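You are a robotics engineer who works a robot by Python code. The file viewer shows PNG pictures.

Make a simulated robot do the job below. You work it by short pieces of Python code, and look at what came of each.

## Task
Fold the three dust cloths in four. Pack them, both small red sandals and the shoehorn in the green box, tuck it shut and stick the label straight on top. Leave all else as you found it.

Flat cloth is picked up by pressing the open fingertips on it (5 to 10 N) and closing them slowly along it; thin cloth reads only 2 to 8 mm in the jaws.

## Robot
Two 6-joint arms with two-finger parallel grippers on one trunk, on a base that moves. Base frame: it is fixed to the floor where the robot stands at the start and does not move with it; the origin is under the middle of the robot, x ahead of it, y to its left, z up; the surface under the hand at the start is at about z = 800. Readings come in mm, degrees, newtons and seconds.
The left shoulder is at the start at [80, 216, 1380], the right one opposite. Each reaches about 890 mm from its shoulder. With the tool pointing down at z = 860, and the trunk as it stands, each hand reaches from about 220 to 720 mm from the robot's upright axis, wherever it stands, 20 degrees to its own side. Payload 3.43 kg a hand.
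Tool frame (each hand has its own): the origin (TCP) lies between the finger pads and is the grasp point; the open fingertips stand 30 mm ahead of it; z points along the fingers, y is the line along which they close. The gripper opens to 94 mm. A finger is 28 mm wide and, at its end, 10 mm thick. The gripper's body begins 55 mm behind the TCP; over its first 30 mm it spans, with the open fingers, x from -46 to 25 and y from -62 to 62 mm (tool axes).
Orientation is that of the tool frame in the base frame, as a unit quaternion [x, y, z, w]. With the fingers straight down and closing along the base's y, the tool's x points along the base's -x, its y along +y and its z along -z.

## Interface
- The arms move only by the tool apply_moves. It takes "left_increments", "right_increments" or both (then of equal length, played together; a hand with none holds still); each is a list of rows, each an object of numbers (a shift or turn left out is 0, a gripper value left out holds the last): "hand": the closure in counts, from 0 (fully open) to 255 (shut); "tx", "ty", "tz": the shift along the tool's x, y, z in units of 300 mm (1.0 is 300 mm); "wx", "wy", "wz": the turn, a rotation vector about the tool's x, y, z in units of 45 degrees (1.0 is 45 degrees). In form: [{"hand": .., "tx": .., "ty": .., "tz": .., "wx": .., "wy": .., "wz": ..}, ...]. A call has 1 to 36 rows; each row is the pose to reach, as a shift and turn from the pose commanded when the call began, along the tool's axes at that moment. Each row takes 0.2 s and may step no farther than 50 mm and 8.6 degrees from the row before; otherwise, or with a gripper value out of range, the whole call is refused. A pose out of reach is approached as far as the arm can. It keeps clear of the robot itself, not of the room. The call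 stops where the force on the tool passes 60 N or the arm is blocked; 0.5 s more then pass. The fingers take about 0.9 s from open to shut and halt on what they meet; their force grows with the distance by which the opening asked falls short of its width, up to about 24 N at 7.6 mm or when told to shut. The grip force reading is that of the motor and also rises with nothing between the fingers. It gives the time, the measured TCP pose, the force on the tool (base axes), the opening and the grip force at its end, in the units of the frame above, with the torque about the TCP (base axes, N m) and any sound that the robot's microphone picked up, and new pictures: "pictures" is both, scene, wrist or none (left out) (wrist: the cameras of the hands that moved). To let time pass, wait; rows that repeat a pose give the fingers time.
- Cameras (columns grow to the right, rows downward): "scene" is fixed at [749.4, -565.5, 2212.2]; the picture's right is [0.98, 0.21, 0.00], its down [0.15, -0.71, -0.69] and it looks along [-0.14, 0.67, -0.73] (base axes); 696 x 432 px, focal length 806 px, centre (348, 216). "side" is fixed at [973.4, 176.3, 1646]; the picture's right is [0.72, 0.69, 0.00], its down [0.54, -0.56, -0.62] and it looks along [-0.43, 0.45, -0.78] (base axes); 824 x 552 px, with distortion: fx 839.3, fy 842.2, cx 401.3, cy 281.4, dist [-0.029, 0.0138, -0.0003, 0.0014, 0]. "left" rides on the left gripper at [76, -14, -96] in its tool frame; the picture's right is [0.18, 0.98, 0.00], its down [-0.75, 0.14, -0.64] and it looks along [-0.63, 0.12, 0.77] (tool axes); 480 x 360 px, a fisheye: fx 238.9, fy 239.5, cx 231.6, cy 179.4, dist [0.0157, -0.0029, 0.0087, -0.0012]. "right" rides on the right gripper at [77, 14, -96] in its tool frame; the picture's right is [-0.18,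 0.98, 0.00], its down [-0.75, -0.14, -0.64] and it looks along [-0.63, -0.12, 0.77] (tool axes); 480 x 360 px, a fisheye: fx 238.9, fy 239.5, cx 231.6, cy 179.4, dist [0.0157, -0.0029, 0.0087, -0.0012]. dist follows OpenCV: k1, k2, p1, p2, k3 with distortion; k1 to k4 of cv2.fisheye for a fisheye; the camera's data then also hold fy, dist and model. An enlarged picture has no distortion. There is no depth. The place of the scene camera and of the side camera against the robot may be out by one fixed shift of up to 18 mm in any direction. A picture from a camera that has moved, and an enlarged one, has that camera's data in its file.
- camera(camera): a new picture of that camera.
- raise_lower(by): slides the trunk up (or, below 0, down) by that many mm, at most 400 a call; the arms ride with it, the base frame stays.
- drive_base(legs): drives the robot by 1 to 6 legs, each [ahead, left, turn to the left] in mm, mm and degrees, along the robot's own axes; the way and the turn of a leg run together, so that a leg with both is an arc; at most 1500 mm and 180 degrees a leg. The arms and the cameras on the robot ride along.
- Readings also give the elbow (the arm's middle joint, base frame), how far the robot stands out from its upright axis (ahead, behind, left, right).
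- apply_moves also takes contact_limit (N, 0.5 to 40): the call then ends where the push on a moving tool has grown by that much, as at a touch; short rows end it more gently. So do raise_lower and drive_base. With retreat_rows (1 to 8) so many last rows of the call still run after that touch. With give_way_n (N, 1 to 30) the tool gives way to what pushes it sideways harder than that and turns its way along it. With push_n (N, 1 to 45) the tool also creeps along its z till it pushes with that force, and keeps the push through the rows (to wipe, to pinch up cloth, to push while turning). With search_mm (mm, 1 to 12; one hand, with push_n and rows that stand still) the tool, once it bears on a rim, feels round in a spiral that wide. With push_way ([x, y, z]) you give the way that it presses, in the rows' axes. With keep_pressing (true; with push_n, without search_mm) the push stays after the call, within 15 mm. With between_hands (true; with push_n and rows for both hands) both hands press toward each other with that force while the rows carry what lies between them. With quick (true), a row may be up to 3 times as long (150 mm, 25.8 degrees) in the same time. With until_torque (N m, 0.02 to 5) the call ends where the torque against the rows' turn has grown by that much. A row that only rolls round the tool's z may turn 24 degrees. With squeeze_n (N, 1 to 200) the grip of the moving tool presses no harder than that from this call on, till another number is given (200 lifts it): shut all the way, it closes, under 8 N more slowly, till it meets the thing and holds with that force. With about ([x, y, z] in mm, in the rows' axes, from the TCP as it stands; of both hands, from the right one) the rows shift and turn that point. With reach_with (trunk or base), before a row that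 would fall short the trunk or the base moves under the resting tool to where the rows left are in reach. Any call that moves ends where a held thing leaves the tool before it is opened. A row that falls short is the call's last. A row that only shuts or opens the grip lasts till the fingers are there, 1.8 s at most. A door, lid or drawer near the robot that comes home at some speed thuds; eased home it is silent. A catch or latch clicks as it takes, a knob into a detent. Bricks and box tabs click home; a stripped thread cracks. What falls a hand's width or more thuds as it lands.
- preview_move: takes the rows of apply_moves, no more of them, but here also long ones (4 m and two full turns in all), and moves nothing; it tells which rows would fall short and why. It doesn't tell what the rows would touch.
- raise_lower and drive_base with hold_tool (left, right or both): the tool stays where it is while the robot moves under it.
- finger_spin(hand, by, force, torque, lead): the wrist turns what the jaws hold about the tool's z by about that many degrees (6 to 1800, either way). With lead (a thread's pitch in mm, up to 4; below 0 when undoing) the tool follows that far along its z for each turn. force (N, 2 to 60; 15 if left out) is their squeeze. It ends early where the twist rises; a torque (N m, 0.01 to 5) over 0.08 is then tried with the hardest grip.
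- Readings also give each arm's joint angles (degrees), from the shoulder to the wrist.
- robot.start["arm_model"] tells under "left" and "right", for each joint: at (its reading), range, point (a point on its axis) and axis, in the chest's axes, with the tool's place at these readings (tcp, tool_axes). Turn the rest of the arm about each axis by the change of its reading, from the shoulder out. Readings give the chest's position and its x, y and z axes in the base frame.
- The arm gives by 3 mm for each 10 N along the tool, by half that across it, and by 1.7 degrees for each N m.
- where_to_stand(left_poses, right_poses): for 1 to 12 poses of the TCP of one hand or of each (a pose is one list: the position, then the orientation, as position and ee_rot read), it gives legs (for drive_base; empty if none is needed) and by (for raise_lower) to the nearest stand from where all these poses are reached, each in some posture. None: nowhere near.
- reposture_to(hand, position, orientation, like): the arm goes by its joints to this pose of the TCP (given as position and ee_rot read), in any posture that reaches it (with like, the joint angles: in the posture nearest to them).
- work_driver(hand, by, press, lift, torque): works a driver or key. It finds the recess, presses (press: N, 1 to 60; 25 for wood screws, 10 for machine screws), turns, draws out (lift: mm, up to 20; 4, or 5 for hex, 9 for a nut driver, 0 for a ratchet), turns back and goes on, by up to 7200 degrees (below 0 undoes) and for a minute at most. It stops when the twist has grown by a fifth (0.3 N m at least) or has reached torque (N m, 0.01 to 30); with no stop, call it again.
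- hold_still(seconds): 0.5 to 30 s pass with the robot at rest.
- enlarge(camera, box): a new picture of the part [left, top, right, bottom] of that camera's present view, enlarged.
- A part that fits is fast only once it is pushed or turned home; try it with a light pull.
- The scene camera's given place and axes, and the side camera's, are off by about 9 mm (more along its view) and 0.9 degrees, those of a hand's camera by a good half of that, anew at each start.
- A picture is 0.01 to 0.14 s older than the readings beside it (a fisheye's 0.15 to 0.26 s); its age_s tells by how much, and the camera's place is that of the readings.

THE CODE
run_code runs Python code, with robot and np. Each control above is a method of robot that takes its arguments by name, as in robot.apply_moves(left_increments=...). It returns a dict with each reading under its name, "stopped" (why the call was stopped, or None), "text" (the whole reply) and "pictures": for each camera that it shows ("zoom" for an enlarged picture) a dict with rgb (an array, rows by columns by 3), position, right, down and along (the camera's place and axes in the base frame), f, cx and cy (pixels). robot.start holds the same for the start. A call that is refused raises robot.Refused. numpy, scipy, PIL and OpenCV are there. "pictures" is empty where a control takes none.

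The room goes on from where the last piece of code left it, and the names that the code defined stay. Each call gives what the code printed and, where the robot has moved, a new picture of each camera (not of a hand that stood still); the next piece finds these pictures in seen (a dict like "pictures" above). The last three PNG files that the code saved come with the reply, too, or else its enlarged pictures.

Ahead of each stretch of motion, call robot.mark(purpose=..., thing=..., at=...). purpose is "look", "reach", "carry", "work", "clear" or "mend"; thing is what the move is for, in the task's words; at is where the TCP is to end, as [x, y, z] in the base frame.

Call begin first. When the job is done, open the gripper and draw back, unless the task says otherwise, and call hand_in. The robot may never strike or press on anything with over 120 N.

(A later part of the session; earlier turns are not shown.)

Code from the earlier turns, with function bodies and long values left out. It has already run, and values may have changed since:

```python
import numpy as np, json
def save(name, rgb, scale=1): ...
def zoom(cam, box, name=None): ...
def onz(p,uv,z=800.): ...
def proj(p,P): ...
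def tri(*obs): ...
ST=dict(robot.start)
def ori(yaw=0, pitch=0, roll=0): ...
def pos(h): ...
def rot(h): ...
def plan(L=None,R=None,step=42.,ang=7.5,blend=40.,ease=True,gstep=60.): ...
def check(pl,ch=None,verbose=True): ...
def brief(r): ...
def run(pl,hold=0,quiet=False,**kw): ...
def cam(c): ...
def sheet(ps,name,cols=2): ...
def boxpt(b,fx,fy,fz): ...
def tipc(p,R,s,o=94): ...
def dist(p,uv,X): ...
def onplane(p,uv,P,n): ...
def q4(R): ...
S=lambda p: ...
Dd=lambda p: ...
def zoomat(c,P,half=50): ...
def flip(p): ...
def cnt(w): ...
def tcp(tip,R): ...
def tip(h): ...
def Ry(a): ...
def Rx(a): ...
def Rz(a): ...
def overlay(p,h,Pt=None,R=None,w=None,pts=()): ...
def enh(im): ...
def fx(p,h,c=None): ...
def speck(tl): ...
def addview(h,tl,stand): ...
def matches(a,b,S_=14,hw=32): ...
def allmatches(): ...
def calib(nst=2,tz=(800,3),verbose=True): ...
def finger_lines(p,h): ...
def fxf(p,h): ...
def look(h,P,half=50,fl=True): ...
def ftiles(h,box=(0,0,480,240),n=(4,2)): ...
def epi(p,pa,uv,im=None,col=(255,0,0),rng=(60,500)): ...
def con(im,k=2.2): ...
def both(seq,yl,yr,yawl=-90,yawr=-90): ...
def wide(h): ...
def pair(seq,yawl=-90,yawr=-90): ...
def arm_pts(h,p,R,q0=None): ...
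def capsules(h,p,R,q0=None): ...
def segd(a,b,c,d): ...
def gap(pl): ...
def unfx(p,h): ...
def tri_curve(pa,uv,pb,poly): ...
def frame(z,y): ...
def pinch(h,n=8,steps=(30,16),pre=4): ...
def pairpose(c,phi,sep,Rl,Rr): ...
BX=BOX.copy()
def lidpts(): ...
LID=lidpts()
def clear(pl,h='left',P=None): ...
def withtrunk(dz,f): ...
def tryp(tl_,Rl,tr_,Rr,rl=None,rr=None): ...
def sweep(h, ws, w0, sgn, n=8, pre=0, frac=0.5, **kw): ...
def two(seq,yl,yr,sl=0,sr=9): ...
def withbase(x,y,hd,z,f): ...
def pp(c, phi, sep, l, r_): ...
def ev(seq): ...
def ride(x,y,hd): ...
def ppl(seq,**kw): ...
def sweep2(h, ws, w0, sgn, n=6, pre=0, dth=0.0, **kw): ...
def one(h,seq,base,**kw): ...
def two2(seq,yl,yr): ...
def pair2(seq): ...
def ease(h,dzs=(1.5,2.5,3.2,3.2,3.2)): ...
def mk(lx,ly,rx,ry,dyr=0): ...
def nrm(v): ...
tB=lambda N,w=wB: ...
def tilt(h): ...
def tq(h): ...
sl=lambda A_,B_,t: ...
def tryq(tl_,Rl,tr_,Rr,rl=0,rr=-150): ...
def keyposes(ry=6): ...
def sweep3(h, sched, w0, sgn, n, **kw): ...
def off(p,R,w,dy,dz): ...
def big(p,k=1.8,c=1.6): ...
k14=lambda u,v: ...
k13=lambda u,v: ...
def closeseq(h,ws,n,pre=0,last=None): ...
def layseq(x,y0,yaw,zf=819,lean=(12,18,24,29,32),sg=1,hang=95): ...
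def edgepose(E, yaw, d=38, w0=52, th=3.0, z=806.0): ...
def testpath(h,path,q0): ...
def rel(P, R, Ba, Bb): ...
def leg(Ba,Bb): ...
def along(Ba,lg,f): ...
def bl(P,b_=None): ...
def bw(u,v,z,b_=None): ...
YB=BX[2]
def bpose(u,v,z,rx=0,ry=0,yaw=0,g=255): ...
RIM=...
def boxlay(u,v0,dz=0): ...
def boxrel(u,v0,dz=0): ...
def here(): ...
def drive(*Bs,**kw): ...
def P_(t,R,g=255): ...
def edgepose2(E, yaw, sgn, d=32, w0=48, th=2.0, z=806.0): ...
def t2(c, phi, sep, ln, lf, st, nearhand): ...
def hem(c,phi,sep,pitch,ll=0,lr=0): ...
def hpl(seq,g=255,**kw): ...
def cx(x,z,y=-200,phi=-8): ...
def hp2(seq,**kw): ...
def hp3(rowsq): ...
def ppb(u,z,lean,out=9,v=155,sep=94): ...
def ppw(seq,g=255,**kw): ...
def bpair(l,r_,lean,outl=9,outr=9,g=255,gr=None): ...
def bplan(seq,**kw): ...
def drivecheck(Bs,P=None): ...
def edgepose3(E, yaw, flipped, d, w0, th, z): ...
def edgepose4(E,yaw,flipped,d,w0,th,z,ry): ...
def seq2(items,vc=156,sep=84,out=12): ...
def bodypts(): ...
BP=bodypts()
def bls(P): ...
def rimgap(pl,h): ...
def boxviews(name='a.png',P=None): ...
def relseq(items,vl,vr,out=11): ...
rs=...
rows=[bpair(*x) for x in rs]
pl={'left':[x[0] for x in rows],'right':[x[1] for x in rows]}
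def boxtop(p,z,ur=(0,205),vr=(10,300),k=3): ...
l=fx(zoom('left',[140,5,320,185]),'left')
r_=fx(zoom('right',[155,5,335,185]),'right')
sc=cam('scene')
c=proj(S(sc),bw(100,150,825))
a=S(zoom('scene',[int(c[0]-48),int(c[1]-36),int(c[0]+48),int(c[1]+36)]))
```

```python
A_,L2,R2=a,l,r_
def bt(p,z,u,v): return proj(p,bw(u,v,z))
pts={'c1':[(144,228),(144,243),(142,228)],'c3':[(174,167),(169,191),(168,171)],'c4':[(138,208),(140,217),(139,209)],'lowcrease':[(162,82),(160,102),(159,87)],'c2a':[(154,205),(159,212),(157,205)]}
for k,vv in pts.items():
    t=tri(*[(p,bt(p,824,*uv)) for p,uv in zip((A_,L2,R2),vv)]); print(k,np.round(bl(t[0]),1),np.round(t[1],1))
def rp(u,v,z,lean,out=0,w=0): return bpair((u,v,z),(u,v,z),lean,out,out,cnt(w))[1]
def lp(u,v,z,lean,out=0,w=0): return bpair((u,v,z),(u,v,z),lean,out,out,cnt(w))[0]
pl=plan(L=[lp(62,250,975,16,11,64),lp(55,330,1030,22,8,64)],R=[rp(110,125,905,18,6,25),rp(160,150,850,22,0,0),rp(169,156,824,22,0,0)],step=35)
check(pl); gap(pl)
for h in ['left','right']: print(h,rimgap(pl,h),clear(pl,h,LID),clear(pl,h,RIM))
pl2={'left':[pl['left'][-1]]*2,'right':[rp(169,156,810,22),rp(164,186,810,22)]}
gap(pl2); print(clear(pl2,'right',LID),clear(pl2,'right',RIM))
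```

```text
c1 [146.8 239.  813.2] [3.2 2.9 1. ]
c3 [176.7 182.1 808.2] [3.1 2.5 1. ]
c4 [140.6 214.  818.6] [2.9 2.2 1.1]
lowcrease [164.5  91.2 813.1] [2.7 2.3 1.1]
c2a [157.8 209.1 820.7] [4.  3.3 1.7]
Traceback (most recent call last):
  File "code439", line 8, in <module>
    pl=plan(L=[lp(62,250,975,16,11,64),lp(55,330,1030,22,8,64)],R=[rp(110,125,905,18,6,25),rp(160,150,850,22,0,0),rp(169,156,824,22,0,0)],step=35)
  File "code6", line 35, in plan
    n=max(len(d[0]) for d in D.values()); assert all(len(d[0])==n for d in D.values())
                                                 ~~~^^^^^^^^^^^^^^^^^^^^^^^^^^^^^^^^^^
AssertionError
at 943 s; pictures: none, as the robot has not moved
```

```python
pl=plan(L=[lp(64,230,965,15,11,64),lp(58,300,1005,19,9,64),lp(55,330,1025,22,8,64)],R=[rp(110,125,905,20,6,25),rp(162,155,850,28,0,0),rp(174,163,822,28,0,0)],step=35)
check(pl); gap(pl)
for h in ['left','right']: print(h,rimgap(pl,h),clear(pl,h,LID),clear(pl,h,RIM))
pl2={'left':[pl['left'][-1]]*2,'right':[rp(174,163,811,28),rp(168,193,811,28)]}
gap(pl2); print(clear(pl2,'right',LID),clear(pl2,'right',RIM))
p,R,g=pl2['right'][0]
for c in capsules('right',p,R,np.array(ST['right_joint angles'])) if False else []: print(c)
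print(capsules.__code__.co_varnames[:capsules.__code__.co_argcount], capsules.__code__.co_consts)
```

```text
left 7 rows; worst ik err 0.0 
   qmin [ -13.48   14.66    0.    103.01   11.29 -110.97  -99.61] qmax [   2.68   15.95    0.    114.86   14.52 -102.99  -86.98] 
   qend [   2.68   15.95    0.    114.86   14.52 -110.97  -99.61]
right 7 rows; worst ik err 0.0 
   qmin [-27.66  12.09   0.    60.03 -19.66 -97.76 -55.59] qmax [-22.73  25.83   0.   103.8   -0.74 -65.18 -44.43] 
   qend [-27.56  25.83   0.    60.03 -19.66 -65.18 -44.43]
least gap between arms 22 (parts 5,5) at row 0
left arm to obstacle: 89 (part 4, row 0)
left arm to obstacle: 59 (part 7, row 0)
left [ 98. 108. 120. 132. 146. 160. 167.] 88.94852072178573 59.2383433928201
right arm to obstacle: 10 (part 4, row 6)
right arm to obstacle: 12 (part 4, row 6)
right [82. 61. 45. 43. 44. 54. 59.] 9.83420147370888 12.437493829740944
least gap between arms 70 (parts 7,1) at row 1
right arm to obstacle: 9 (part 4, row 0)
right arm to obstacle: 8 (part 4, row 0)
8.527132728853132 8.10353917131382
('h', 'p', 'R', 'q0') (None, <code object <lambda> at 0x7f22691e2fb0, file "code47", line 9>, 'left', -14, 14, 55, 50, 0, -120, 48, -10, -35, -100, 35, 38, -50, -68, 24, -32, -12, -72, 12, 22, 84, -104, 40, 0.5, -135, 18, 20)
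at 943 s; pictures: none, as the robot has not moved
```

```python
robot.mark(purpose='work',thing='teal dust cloth (straighten its inner corner)',at=[float(x) for x in bw(160,163,838)])
r=run(pl,hold=1)
print(bl(tip('right')))
sc=cam('scene'); c=proj(S(sc),bw(150,165,825)); a=zoom('scene',[int(c[0]-40),int(c[1]-30),int(c[0]+40),int(c[1]+30)])
r_=zoom('right',[170,50,330,210])
sheet([a,r_],'a.png')
```

```text
t=946.5 stopped=stopped in row 8 (left hand): the force on the tool passed its limit at 62 N (the readings are from after the stop); the commanded pose is now the measured one
  left [525.1, 738.1, 1039.8] F [2.7, -6.7, 1.0] open 63.9 grip 0.1
  right [648.1, 597.3, 850.5] F [0.6, -0.7, 1.3] open 0.0 grip 18.3
[175.   157.61 824.09]
at 946 s; hardest force stop 62 N; pictures: scene, right, left, side, a.png
```

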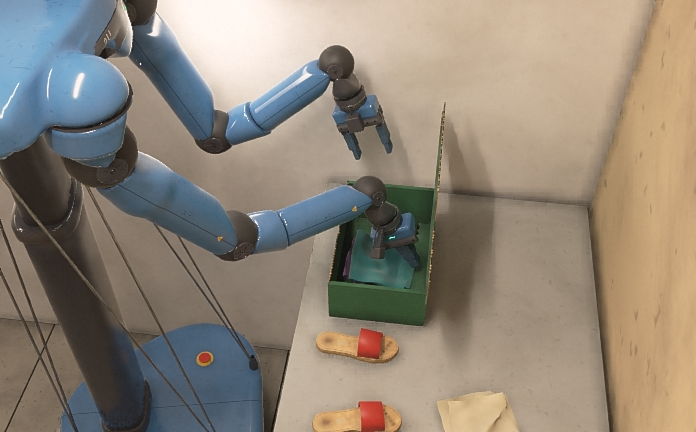

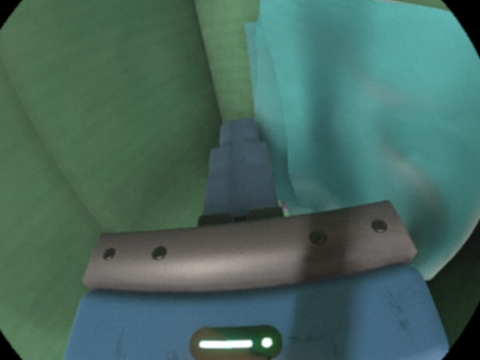

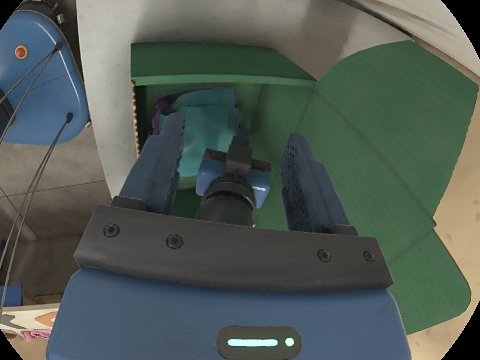

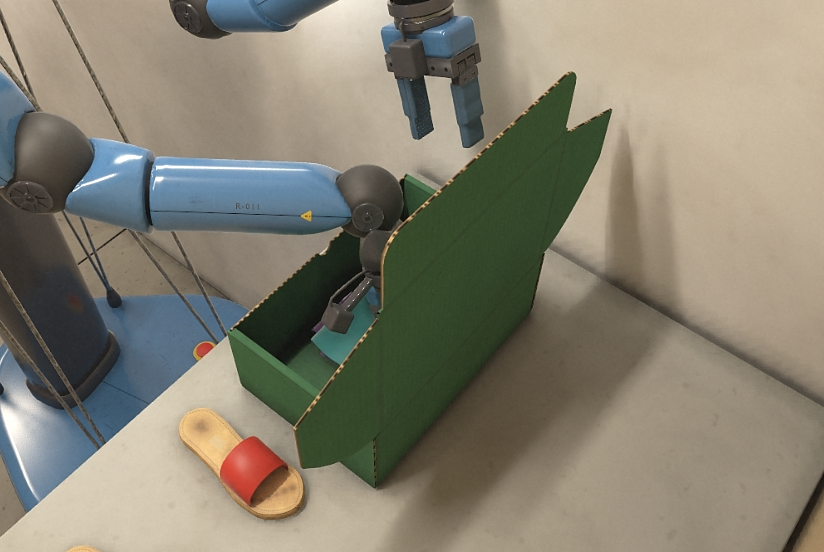

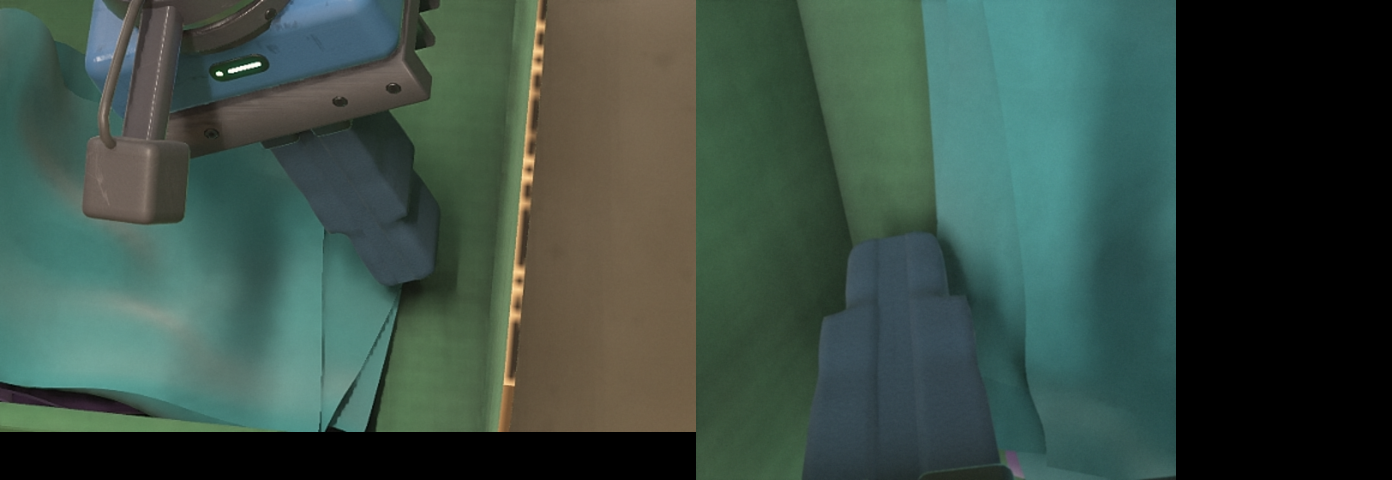

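```python
p,R=pos('left'),rot('left')
campt=p+R@np.array([84,-14,-104.]); print('camera centre',campt,bl(campt))
WALLV=bl(campt)[1]+15
print('wall at v about',WALLV)
WALL=np.array([bw(u,WALLV,z) for u in range(-500,500,15) for z in range(800,1500,15)])
robot.mark(purpose='mend',thing='left hand clear of the wall',at=[float(x) for x in bw(45,260,1055)])
pl=plan(L=[lp(55,258,1028,22,8,64)],step=30)
gap(pl); print(clear(pl,'left',WALL))
r=run(pl,hold=1)
```

```text
camera centre [ 470.17  829.4  1121.75] [   0.18  402.08 1121.75]
wall at v about 417.07908806613784
least gap between arms 33 (parts 7,1) at row 2
left arm to obstacle: 4 (part 6, row 0)
4.38157211358488
t=947.7 stopped=None
  left [524.4, 691.9, 1055.7] F [-0.1, 1.3, 0.7] open 63.9 grip 0.0
  right [648.4, 597.6, 850.4] F [1.2, -0.3, 0.7] open 0.0 grip 17.8
at 948 s; pictures: scene, left, side
```

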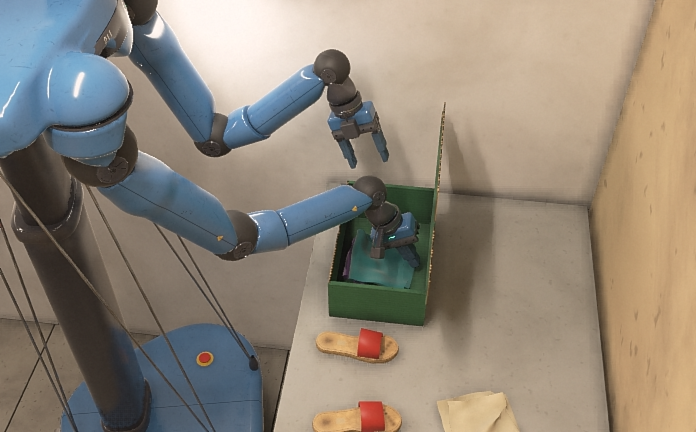

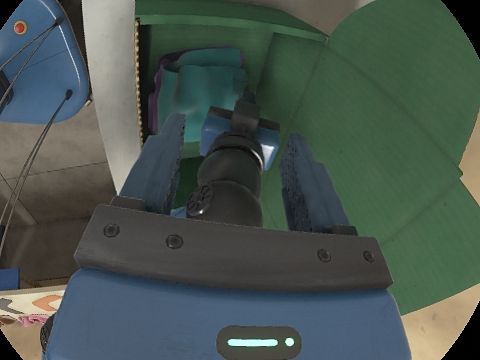

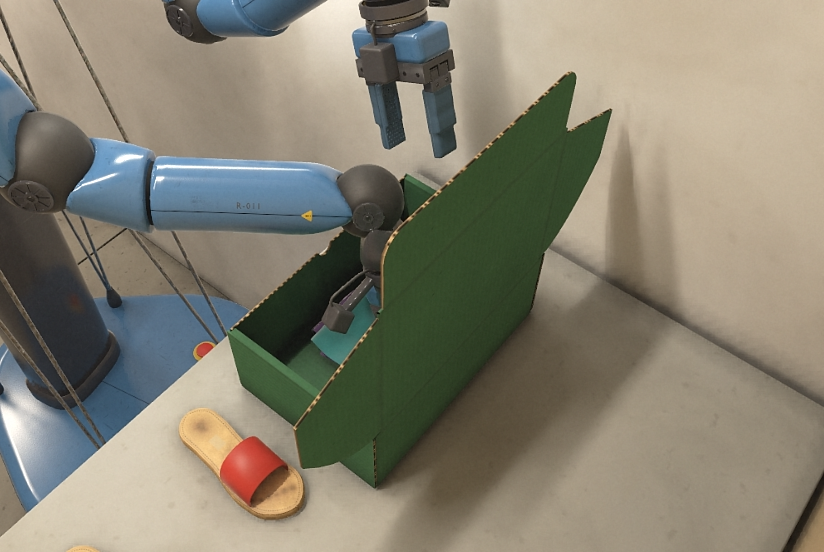

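```python
R_=fx(r_,'right'); A=S(a)
for uv in [(227,10),(236,120),(242,215),(292,10),(330,290),(348,430)]:
    print(uv,np.round(bl(onz(R_,uv,809)),1),np.round(bl(onz(R_,uv,818)),1))
for uv in [(402,290),(375,425),(324,240)]:
    print(uv,np.round(bl(onz(A,uv,809)),1))
t=tip('right'); R=rot('right')
for sy in (-10,10):
    for sx in (-14,14): 
        P=t+R@np.array([sx,sy,0.]); print(sx,sy,np.round(bl(P),1),np.round(proj(R_,P)),np.round(proj(A,P)))
```

```text
(227, 10) [167.  104.4 809. ] [162.4 102.8 818. ]
(236, 120) [167.9 124.8 809. ] [163.3 121.7 818. ]
(242, 215) [169.4 146.5 809. ] [164.7 141.9 818. ]
(292, 10) [153.9 105.6 809. ] [150.3 103.9 818. ]
(330, 290) [148.6 164.6 809. ] [145.4 158.6 818. ]
(348, 430) [144.8 210.2 809. ] [141.9 201.  818. ]
(402, 290) [168.6 153.2 809. ]
(375, 425) [164.5  98.6 809. ]
(324, 240) [142.6 170.4 809. ]
-14 -10 [184.2 171.8 828.7] [169. 340.] [460. 209.]
14 -10 [184.  143.8 828.7] [146. 240.] [453. 277.]
-14 10 [166.5 171.9 819.2] [248. 329.] [402. 223.]
14 10 [166.4 143.9 819.3] [234. 226.] [395. 291.]
at 948 s; pictures: none, as the robot has not moved
```

```python
robot.mark(purpose='work',thing='teal dust cloth (straighten its inner corner)',at=[float(x) for x in bw(151,192,838)])
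r=run({'right':[rp(172,162,818,28),rp(171,163,814.5,28)]},hold=0)
way=[float(x) for x in rot('right').T@np.array([0,0,-1.])]
p0,R0=pos('right'),rot('right')
r=run({'right':[(p0,R0,255)]*3},push_n=4,push_way=way)
print(bl(tip('right')), r['text'][:300] if r else '')
```

```text
t=948.4 stopped=None
  left [524.5, 691.8, 1055.7] F [-0.1, 1.4, 0.7] open 63.9 grip 0.1
  right [643.1, 602.2, 840.9] F [0.1, -0.8, 3.4] open 0.0 grip 17.5
t=949.5 stopped=None
  left [524.4, 691.6, 1055.7] F [0.0, 1.4, 0.7] open 63.9 grip 0.1
  right [643.3, 602.3, 841.1] F [-0.6, -0.9, 3.4] open 0.0 grip 17.7
[170.54 162.9  814.67] clock: 949.5
left_position: [524.4, 691.6, 1055.7]
left_ee_rot: [0.675, 0.709, 0.086, 0.188]
left_force: [0.0, 1.4, 0.7]
left_mean force: [-0.05, 1.36, 0.73]
left_wrist_torque: [-0.18, 0.24, -0.18]
left_opening: 63.9
left_grip_force: 0.1
left_joint angles: [-6.7, 14.3, 0.0, 117.8, 12.1, -110.6, -90.
at 949 s; pictures: scene, right, side
```

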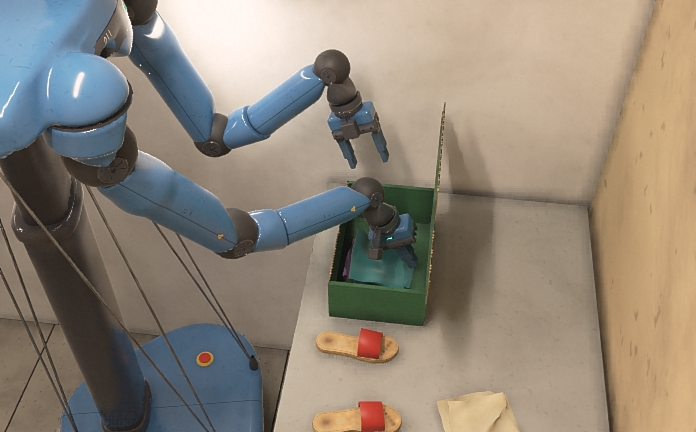

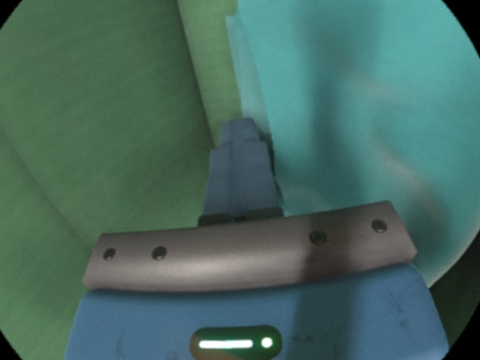

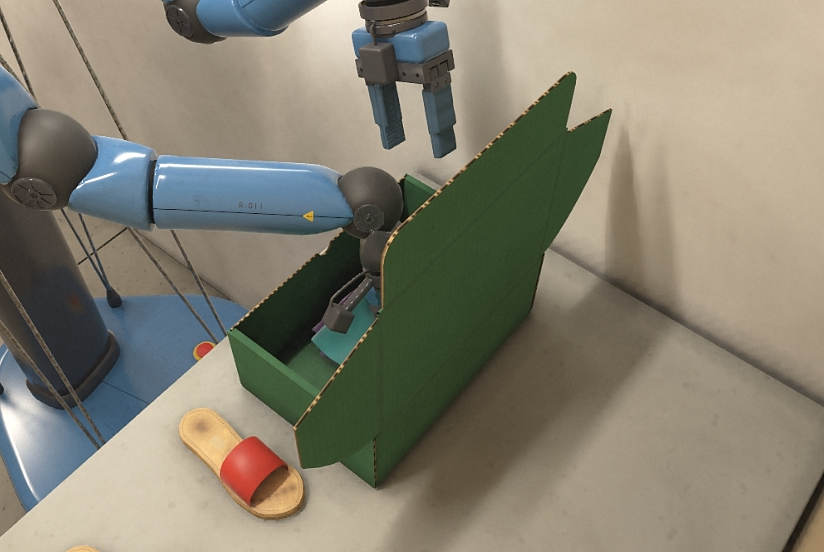

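```python
pl={'right':[rp(171,164,813.3,28),rp(170.3,168,813.3,28),rp(169,175,813.3,28),rp(167.8,182,813.3,28),rp(166.6,188,813.3,28),rp(166,191,813.3,28)]}
print(gap({'left':[(pos('left'),rot('left'),80)]*6,**pl}))
r=run(pl,hold=1)
sc=cam('scene'); c=proj(S(sc),bw(110,165,825)); a=zoom('scene',[int(c[0]-50),int(c[1]-36),int(c[0]+50),int(c[1]+36)])
l=zoom('left',[140,30,280,170]); r_=zoom('right',[170,0,400,230])
sheet([a,l,r_],'a.png',cols=3)
```

```text
least gap between arms -0 (parts 7,1) at row 5
-0.48791731737551913
t=950.9 stopped=None
  left [524.3, 691.5, 1055.8] F [-0.1, 1.4, 0.8] open 63.9 grip 0.0
  right [636.3, 629.5, 839.9] F [0.8, -2.3, 0.9] open 0.0 grip 17.7
at 951 s; pictures: scene, right, side
```

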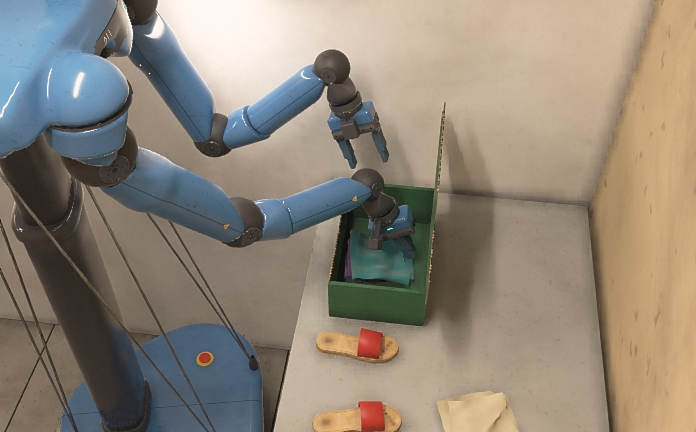

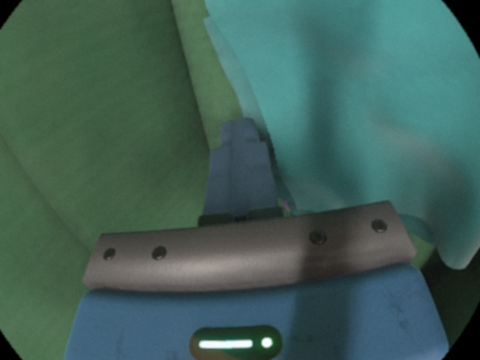

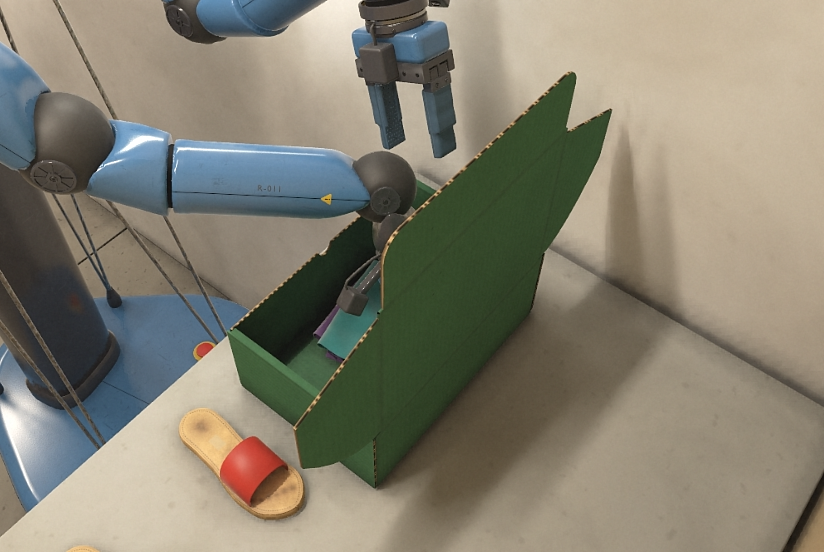

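```python
sheet([a,l,r_],'b.png',cols=3)
save('c.png',np.hstack([boxtop(p,818) for p in (S(a),fx(l,'left'),fx(r_,'right'))]))
```

```text
at 951 s; pictures: c.png
```

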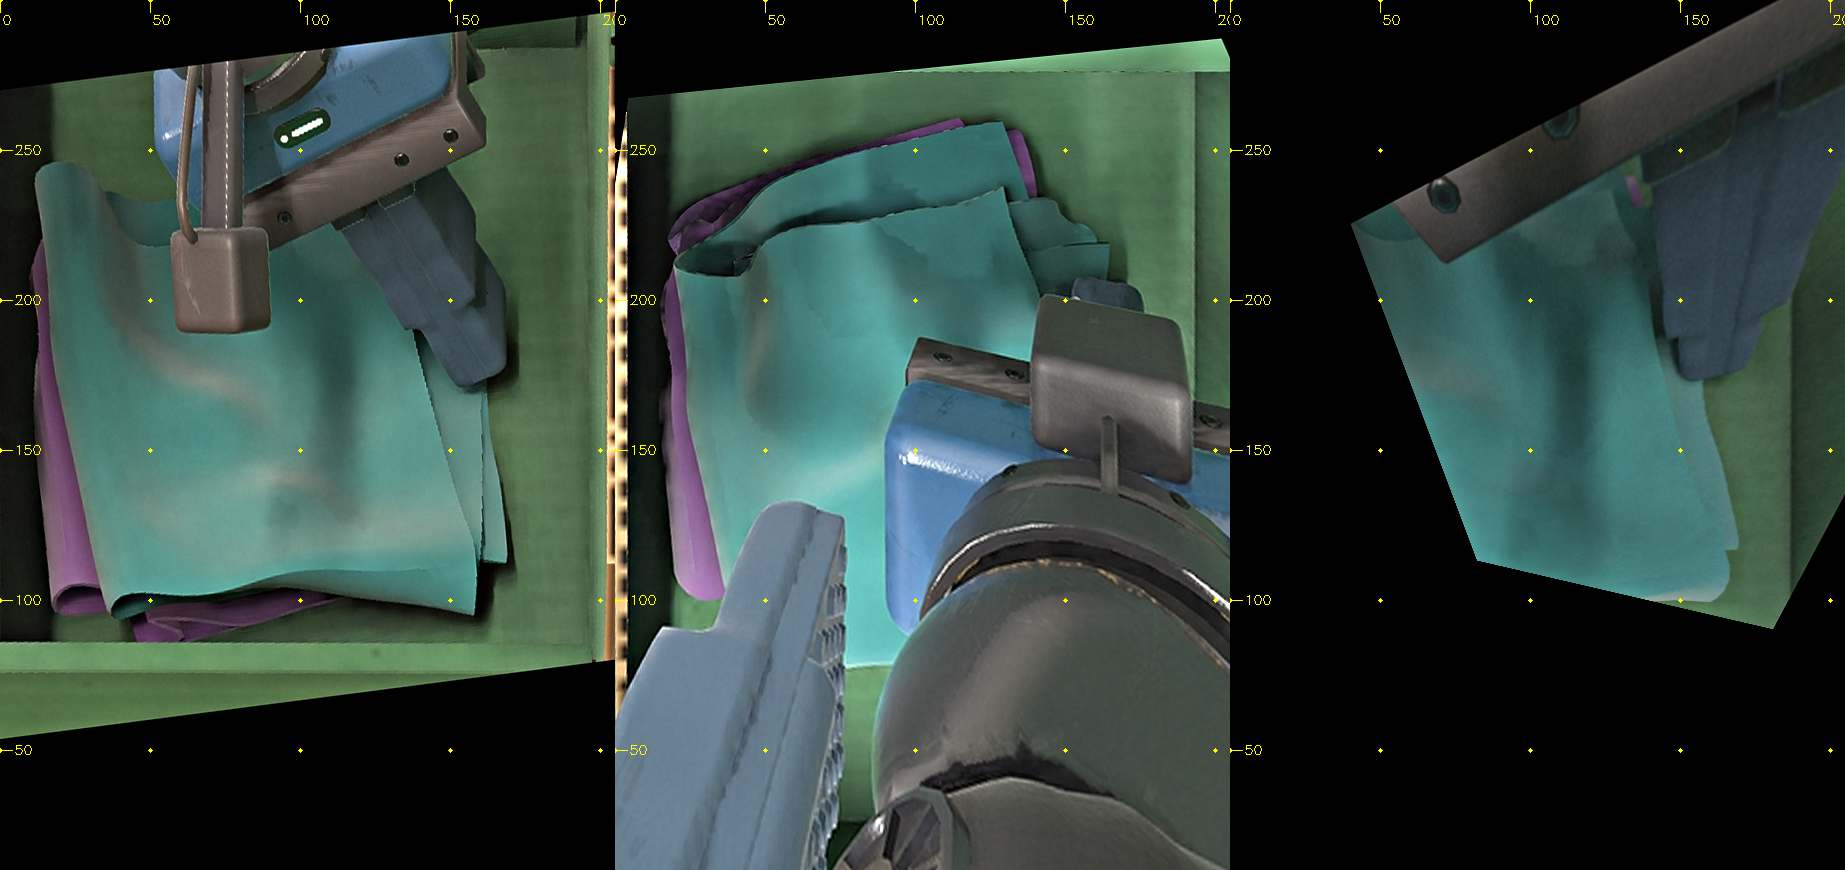

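```python
print(bpose(100,150,900,0,0,0,255))
def hb(u,v,z,yaw,pitch=0,roll=0,w=0):
    # box-frame pose: yaw 0 = camera toward the front wall, pitch>0 = fingers away from the camera side, roll>0 = fingers toward the left finger
    R=Rz(YB+yaw)@Rx(roll)@Ry(pitch)@ori(0)
    return P_(bw(u,v,z),R,cnt(w))
print(np.round(hb(0,0,900,0,15)[1],2), np.round(hb(0,0,900,0,0,10)[1],2))
for Lp in [hb(-20,270,1070,-100,5,22,64),hb(-60,260,1060,-110,5,22,64),hb(-80,270,1040,-120,0,15,64)]:
    pl=plan(L=[lp(30,262,1050,22,8,64),Lp,Lp],R=[rp(164,189,826,28),hb(145,205,862,55,8,0,50),hb(148,220,850,37,15,4,72)],step=35)
    check(pl,verbose=False); gap(pl); print(clear(pl,'left',WALL),clear(pl,'right',LID),clear(pl,'right',RIM))
```

```text
(array([588.06, 585.24, 930.  ]), array([[-1.  , -0.07,  0.  ],
       [-0.07,  1.  ,  0.  ],
       [ 0.  ,  0.  , -1.  ]]), 255)
[[-0.96 -0.07  0.26]
 [-0.07  1.    0.02]
 [-0.26  0.   -0.97]] [[-1.   -0.07 -0.01]
 [-0.07  0.98  0.17]
 [ 0.    0.17 -0.98]]
least gap between arms 6 (parts 7,1) at row 0
left arm to obstacle: 21 (part 6, row 7)
right arm to obstacle: -2 (part 3, row 7)
right arm to obstacle: 19 (part 4, row 0)
21.29290283767569 -1.8258715678734632 19.26598483140443
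least gap between arms 6 (parts 7,1) at row 0
left arm to obstacle: 25 (part 6, row 7)
right arm to obstacle: -2 (part 3, row 7)
right arm to obstacle: 19 (part 4, row 0)
25.14905920517179 -1.9254302270965553 19.290534025682824
least gap between arms 6 (parts 7,1) at row 0
left arm to obstacle: 26 (part 6, row 5)
right arm to obstacle: -2 (part 3, row 7)
right arm to obstacle: 19 (part 4, row 0)
26.325214076705862 -1.9030764374803866 19.28506314232571
at 951 s; pictures: none, as the robot has not moved
```

```python
for pit in (20,25,28):
    pl2={'left':[hb(-60,250,1060,-110,5,22,64)]*3,'right':[hb(149,228,850,36,pit,3.5,62),hb(149,228,815,36,pit,3.5,62),hb(145,234,815,36,pit,3.5,46)]}
    print(pit); gap(pl2); clear(pl2,'right',LID); clear(pl2,'right',RIM)
    Q=bls(pl2['right'][2][0]+BP@pl2['right'][2][1].T); print(np.round(Q.min(0)),np.round(Q.max(0)))
    Q=bls(pl2['right'][1][0]+BP@pl2['right'][1][1].T); print(np.round(Q.min(0)),np.round(Q.max(0)))
print(bls(LID).min(0),bls(LID).max(0))
```

```text
20
least gap between arms 87 (parts 7,1) at row 2
right arm to obstacle: 20 (part 3, row 0)
right arm to obstacle: 17 (part 6, row 2)
[ 61. 142. 882.] [196. 288. 942.]
[ 65. 136. 882.] [200. 282. 942.]
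25
least gap between arms 88 (parts 7,1) at row 2
right arm to obstacle: 30 (part 3, row 1)
right arm to obstacle: 13 (part 6, row 2)
[ 54. 137. 878.] [190. 283. 942.]
[ 58. 131. 878.] [194. 277. 942.]
28
least gap between arms 89 (parts 7,1) at row 2
right arm to obstacle: 35 (part 3, row 1)
right arm to obstacle: 12 (part 6, row 2)
[ 50. 135. 874.] [185. 280. 942.]
[ 54. 129. 874.] [189. 274. 942.]
[203.5  -97.   802.84] [ 203.5   403.   1189.84]
at 951 s; pictures: none, as the robot has not moved
```

```python
pl=plan(L=[lp(35,258,1050,22,8,64),hb(-30,250,1062,-102,4,22,64),hb(-60,245,1060,-110,5,22,64)],R=[rp(164,190,828,28),hb(150,208,852,62,14,-8,40),hb(149,228,840,36,25,3.5,62)],step=35)
check(pl); g_=gap(pl); c1=clear(pl,'left',WALL); c2=clear(pl,'right',LID); c3=clear(pl,'right',RIM)
for p,R,g in pl['right']:
    Q=bls(p+BP@R.T); print(np.round(Q.min(0)),np.round(Q.max(0)),np.round(bl(p+R[:,2]*30)))
```

```text
left 11 rows; worst ik err 33.6 
   qmin [  -6.8    -1.04    0.    120.97   11.4  -115.   -108.19] qmax [  -4.59   14.06    0.    139.18   17.   -113.49  -90.74] 
   qend [  -4.59   -1.04    0.    139.18   17.   -115.   -108.19]
right 11 rows; worst ik err 0.0 
   qmin [-30.98  27.04   0.    54.86 -20.99 -73.84 -40.61] qmax [-26.48  31.41   0.    62.21   1.89 -64.1    3.79] 
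   qend [-26.79  27.04   0.    62.21   1.89 -64.1    3.79]
least gap between arms 3 (parts 7,1) at row 0
left arm to obstacle: 35 (part 6, row 0)
right arm to obstacle: 9 (part 4, row 5)
right arm to obstacle: 17 (part 6, row 10)
[ 56. 165. 868.] [180. 236. 952.] [165. 190. 821.]
[ 54. 164. 879.] [182. 241. 963.] [162. 193. 831.]
[ 55. 157. 888.] [189. 248. 969.] [159. 195. 835.]
[ 55. 152. 897.] [194. 254. 974.] [157. 199. 840.]
[ 56. 146. 905.] [199. 259. 977.] [154. 203. 844.]
[ 58. 142. 913.] [204. 264. 978.] [151. 207. 847.]
[ 58. 137. 915.] [204. 268. 977.] [150. 212. 848.]
[ 57. 134. 914.] [202. 271. 974.] [149. 216. 847.]
[ 57. 132. 913.] [200. 274. 969.] [149. 221. 844.]
[ 58. 131. 907.] [196. 276. 967.] [149. 226. 841.]
[ 58. 131. 903.] [194. 277. 967.] [149. 228. 840.]
at 951 s; pictures: none, as the robot has not moved
```

```python
pl=plan(L=[lp(40,262,1056,27,8,64),hb(20,262,1072,-100,4,33,64),hb(5,255,1075,-108,4,36,64)],R=[rp(163,189,827,28),hb(146,206,846,64,21,-15,40),hb(149,228,840,36,25,3.5,62)],step=35)
check(pl); g_=gap(pl); c1=clear(pl,'left',WALL); c2=clear(pl,'right',LID); c3=clear(pl,'right',RIM)
for p,R,g in pl['right']:
    Q=bls(p+BP@R.T); print(np.round(Q.min(0)),np.round(Q.max(0)),np.round(bl(p+R[:,2]*30)))
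```

```text
left 11 rows; worst ik err 0.0 
   qmin [  -6.24    5.42    0.    121.86   12.01 -111.05 -107.91] qmax [  -1.07   13.13    0.    135.26   21.73 -108.85  -91.36] 
   qend [  -1.07    5.42    0.    135.26   21.73 -108.85 -107.91]
right 11 rows; worst ik err 0.0 
   qmin [-30.97  24.36   0.    54.75 -21.01 -67.16 -40.57] qmax [-26.79  28.85   0.    66.99   1.89 -64.1    3.79] 
   qend [-26.79  27.04   0.    62.21   1.89 -64.1    3.79]
least gap between arms 6 (parts 7,1) at row 0
left arm to obstacle: 25 (part 6, row 10)
right arm to obstacle: 18 (part 4, row 0)
right arm to obstacle: 17 (part 6, row 10)
[ 55. 165. 866.] [179. 236. 951.] [164. 190. 820.]
[ 52. 161. 876.] [178. 239. 962.] [160. 192. 830.]
[ 49. 152. 881.] [181. 244. 969.] [157. 195. 834.]
[ 46. 144. 887.] [183. 249. 975.] [153. 199. 838.]
[ 44. 138. 892.] [184. 253. 978.] [150. 204. 841.]
[ 43. 133. 896.] [186. 257. 978.] [148. 208. 843.]
[ 45. 131. 900.] [189. 263. 976.] [147. 212. 844.]
[ 47. 130. 903.] [191. 268. 973.] [147. 216. 843.]
[ 51. 130. 906.] [193. 272. 968.] [148. 221. 842.]
[ 56. 131. 905.] [194. 276. 966.] [149. 226. 841.]
[ 58. 131. 903.] [194. 277. 967.] [149. 228. 840.]
at 951 s; pictures: none, as the robot has not moved
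```

```python
pl=plan(L=[lp(40,260,1058,27,8,64),hb(20,254,1074,-100,4,33,64),hb(5,245,1078,-108,4,36,64)],R=[rp(163,189,827,28),hb(146,206,846,64,21,-15,40),hb(149,228,840,36,25,3.5,62)],step=35)
check(pl,verbose=False); g_=gap(pl); c1=clear(pl,'left',WALL)
assert g_>3 and c1>20
robot.mark(purpose='reach',thing='teal dust cloth (open corner)',at=[float(x) for x in pl['right'][-1][0]])
r=run(pl,hold=1)
sc=cam('scene'); c=proj(S(sc),bw(110,185,825)); a=S(zoom('scene',[int(c[0]-50),int(c[1]-36),int(c[0]+50),int(c[1]+36)]))
r_=fx(zoom('right',[130,30,350,250]),'right')
save('a.png',np.hstack([boxtop(p,813,k=3) for p in (a,r_)]))
save('b.png',r_['rgb'],2)
```

```text
least gap between arms 5 (parts 7,1) at row 0
left arm to obstacle: 34 (part 6, row 2)
t=954.2 stopped=None
  left [469.5, 680.2, 1102.3] F [1.6, 2.5, -0.1] open 63.9 grip 0.0
  right [623.8, 657.1, 866.7] F [0.0, -1.6, -0.5] open 63.0 grip 0.1
at 954 s; pictures: scene, right, left, side, a.png, b.png
```

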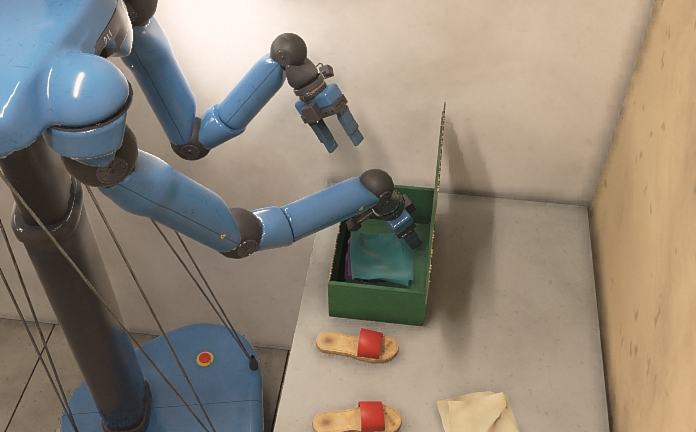

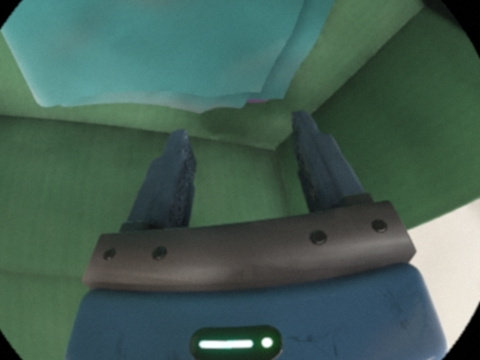

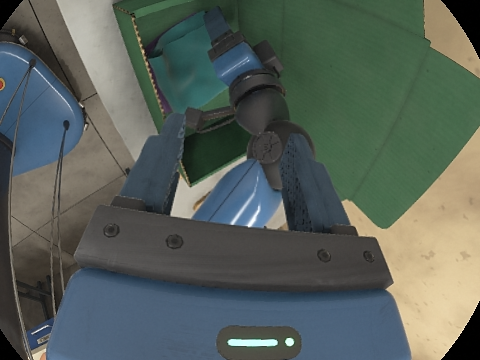

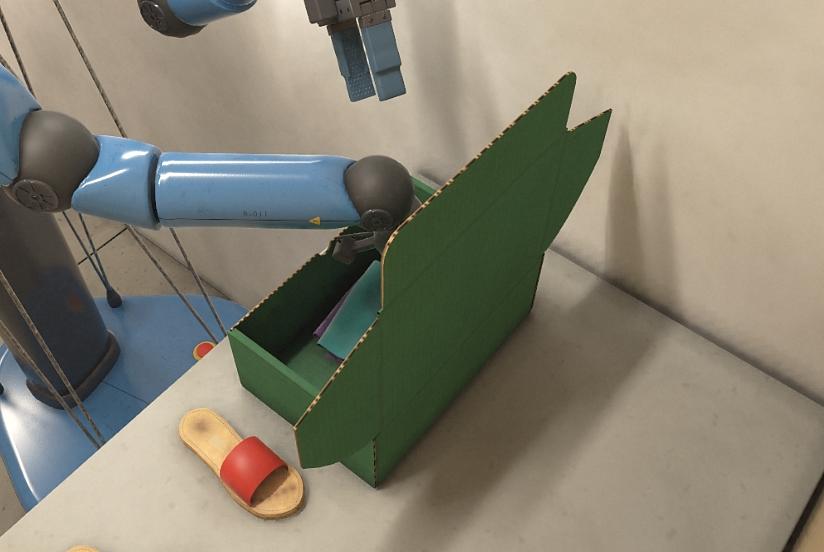

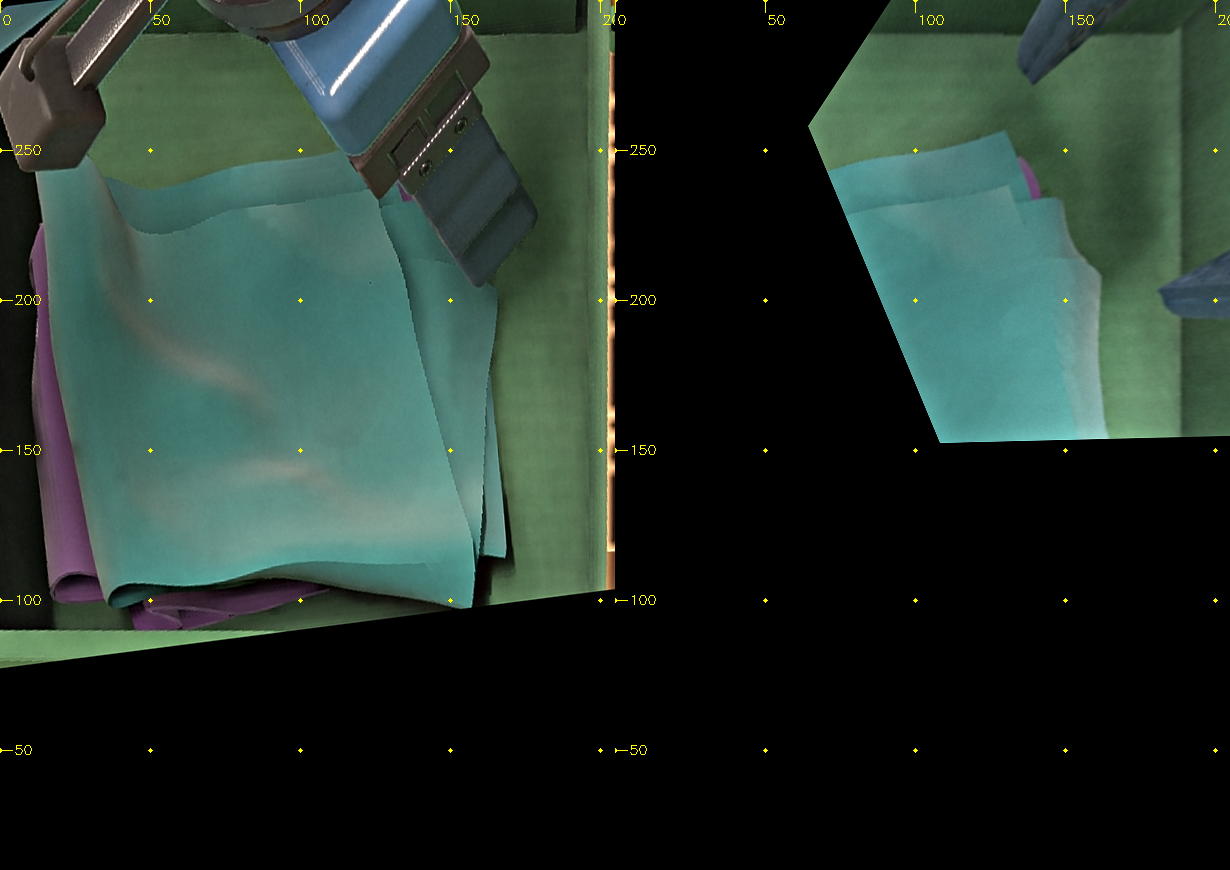

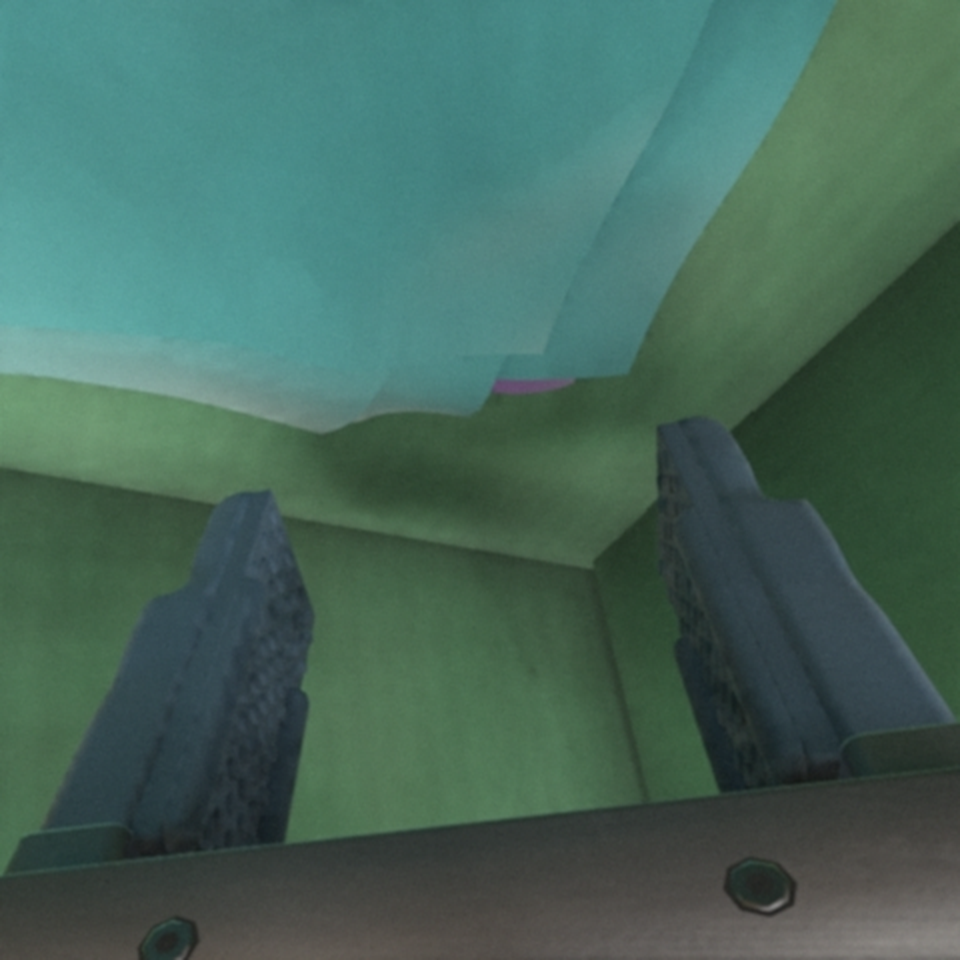

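```python
robot.mark(purpose='work',thing='teal dust cloth (line up its corners)',at=[float(x) for x in hb(162,211,815,27,25,3.6,42)[0]])
r=run({'right':[hb(148,227,830,37,25,3.6,58),hb(147.6,226.6,821,37,25,3.6,58),hb(147.6,226.6,817.5,37,25,3.6,58)]},hold=1)
way=[float(x) for x in rot('right').T@np.array([0,0,-1.])]
p0,R0=pos('right'),rot('right')
r=run({'right':[(p0,R0,cnt(58))]*3},push_n=6,push_way=way)
print(bl(tip('right')),ST['right_wrist_torque'])
r_=fx(zoom('right',[130,30,350,250]),'right')
save('b.png',con(r_['rgb'],1.5),2)
```

```text
t=955.2 stopped=None
  left [469.5, 680.2, 1102.4] F [1.6, 2.4, -0.1] open 63.9 grip 0.1
  right [621.3, 655.7, 844.6] F [2.4, -2.0, -0.3] open 58.2 grip 0.1
t=955.9 stopped=None
  left [469.0, 679.9, 1102.6] F [1.5, 2.5, -0.2] open 63.9 grip 0.0
  right [621.2, 655.8, 841.7] F [0.2, -0.8, 4.5] open 58.2 grip 0.2
[147.47 226.78 814.57] [0.06, -0.23, -0.25]
at 956 s; pictures: scene, right, side, b.png
```

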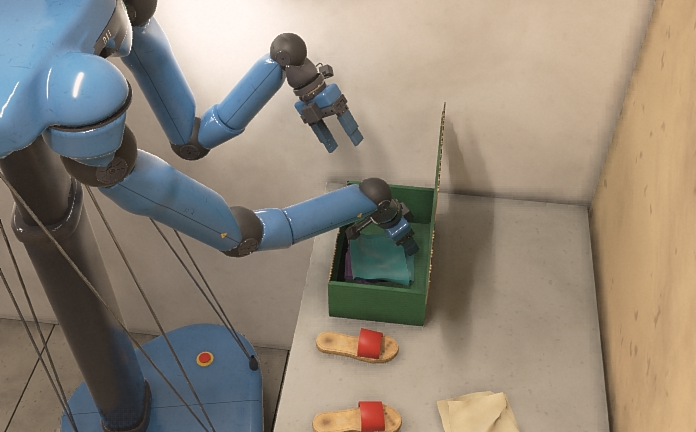

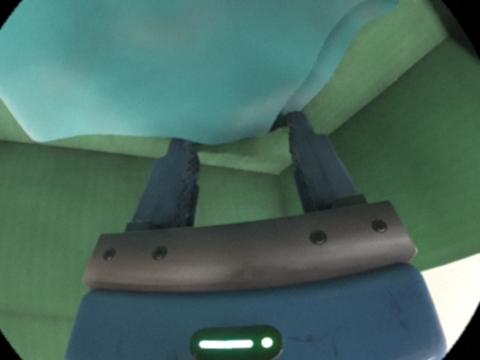

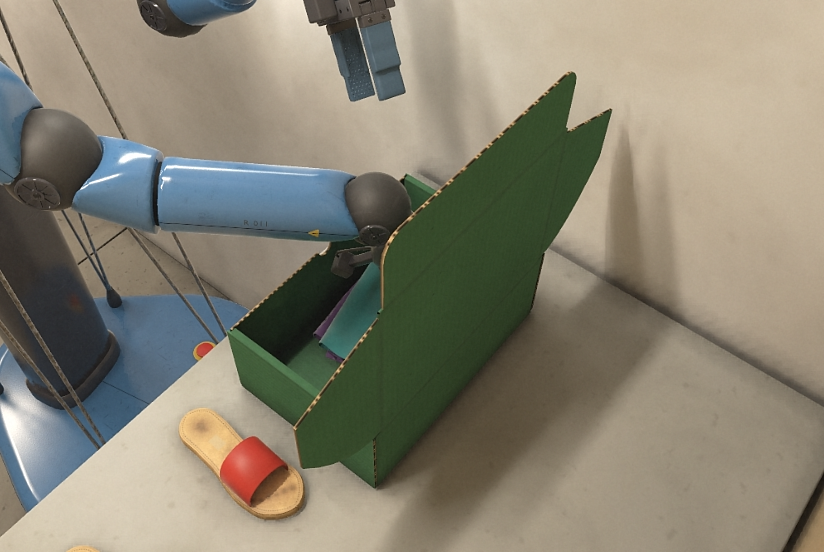

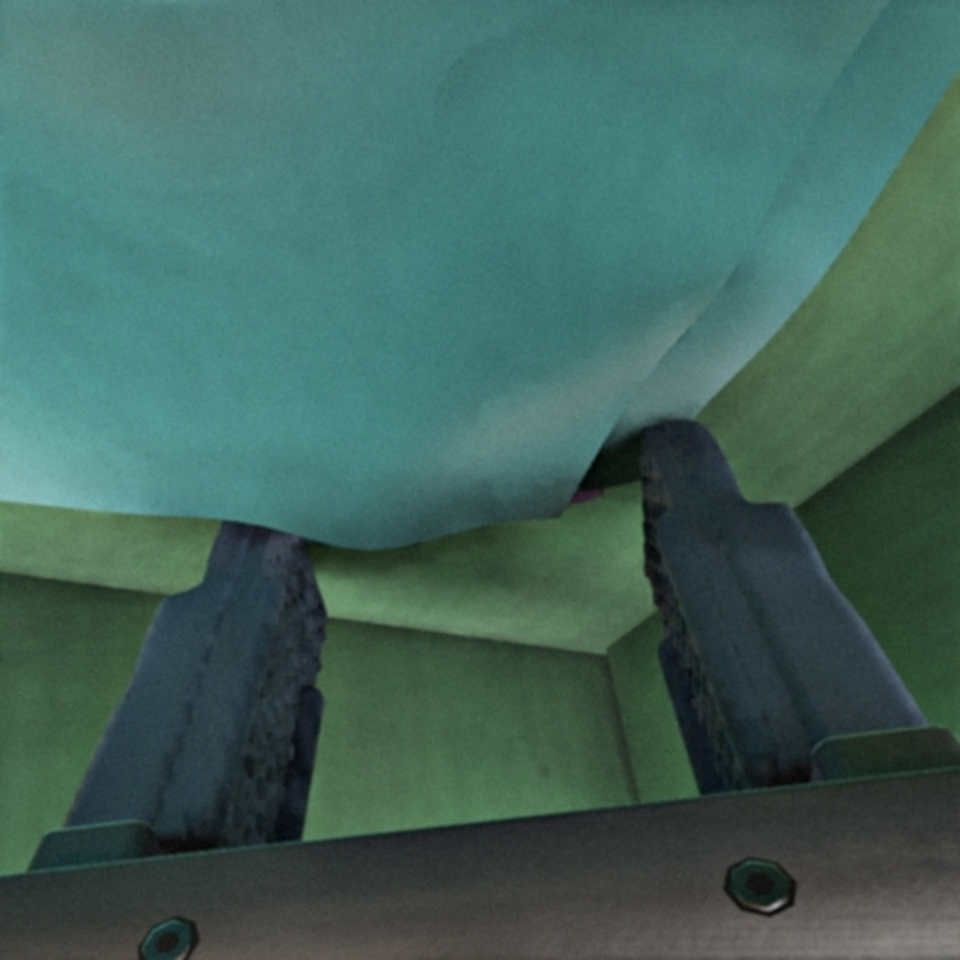

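```python
d=np.array([-np.sin(np.radians(37)),np.cos(np.radians(37))])
rows=[]
for w in (55,51.5,48,44.5,41):
    c=np.array([147.5,226.8])+d*(58-w)/2
    rows.append(hb(c[0],c[1],814.5,37,25,np.degrees(np.arctan(4.2/(w+10))),w))
r=run({'right':[x for x in rows for _ in (0,1)]},hold=1)
print(bl(tip('right')),ST['right_wrist_torque'])
sc=cam('scene'); c=proj(S(sc),bw(110,185,825)); a=S(zoom('scene',[int(c[0]-50),int(c[1]-36),int(c[0]+50),int(c[1]+36)]))
r_=fx(zoom('right',[130,30,350,250]),'right')
l=fx(zoom('left',[135,0,255,120]),'left')
sheet([a,r_,l],'a.png',cols=3)
```

```text
t=958.2 stopped=None
  left [469.2, 679.8, 1102.6] F [1.6, 2.6, -0.1] open 63.9 grip 0.1
  right [617.0, 660.8, 841.3] F [1.2, -1.1, 4.5] open 40.5 grip 0.7
[143.14 232.62 814.19] [-0.2, -0.2, -0.07]
at 958 s; pictures: scene, right, side
```

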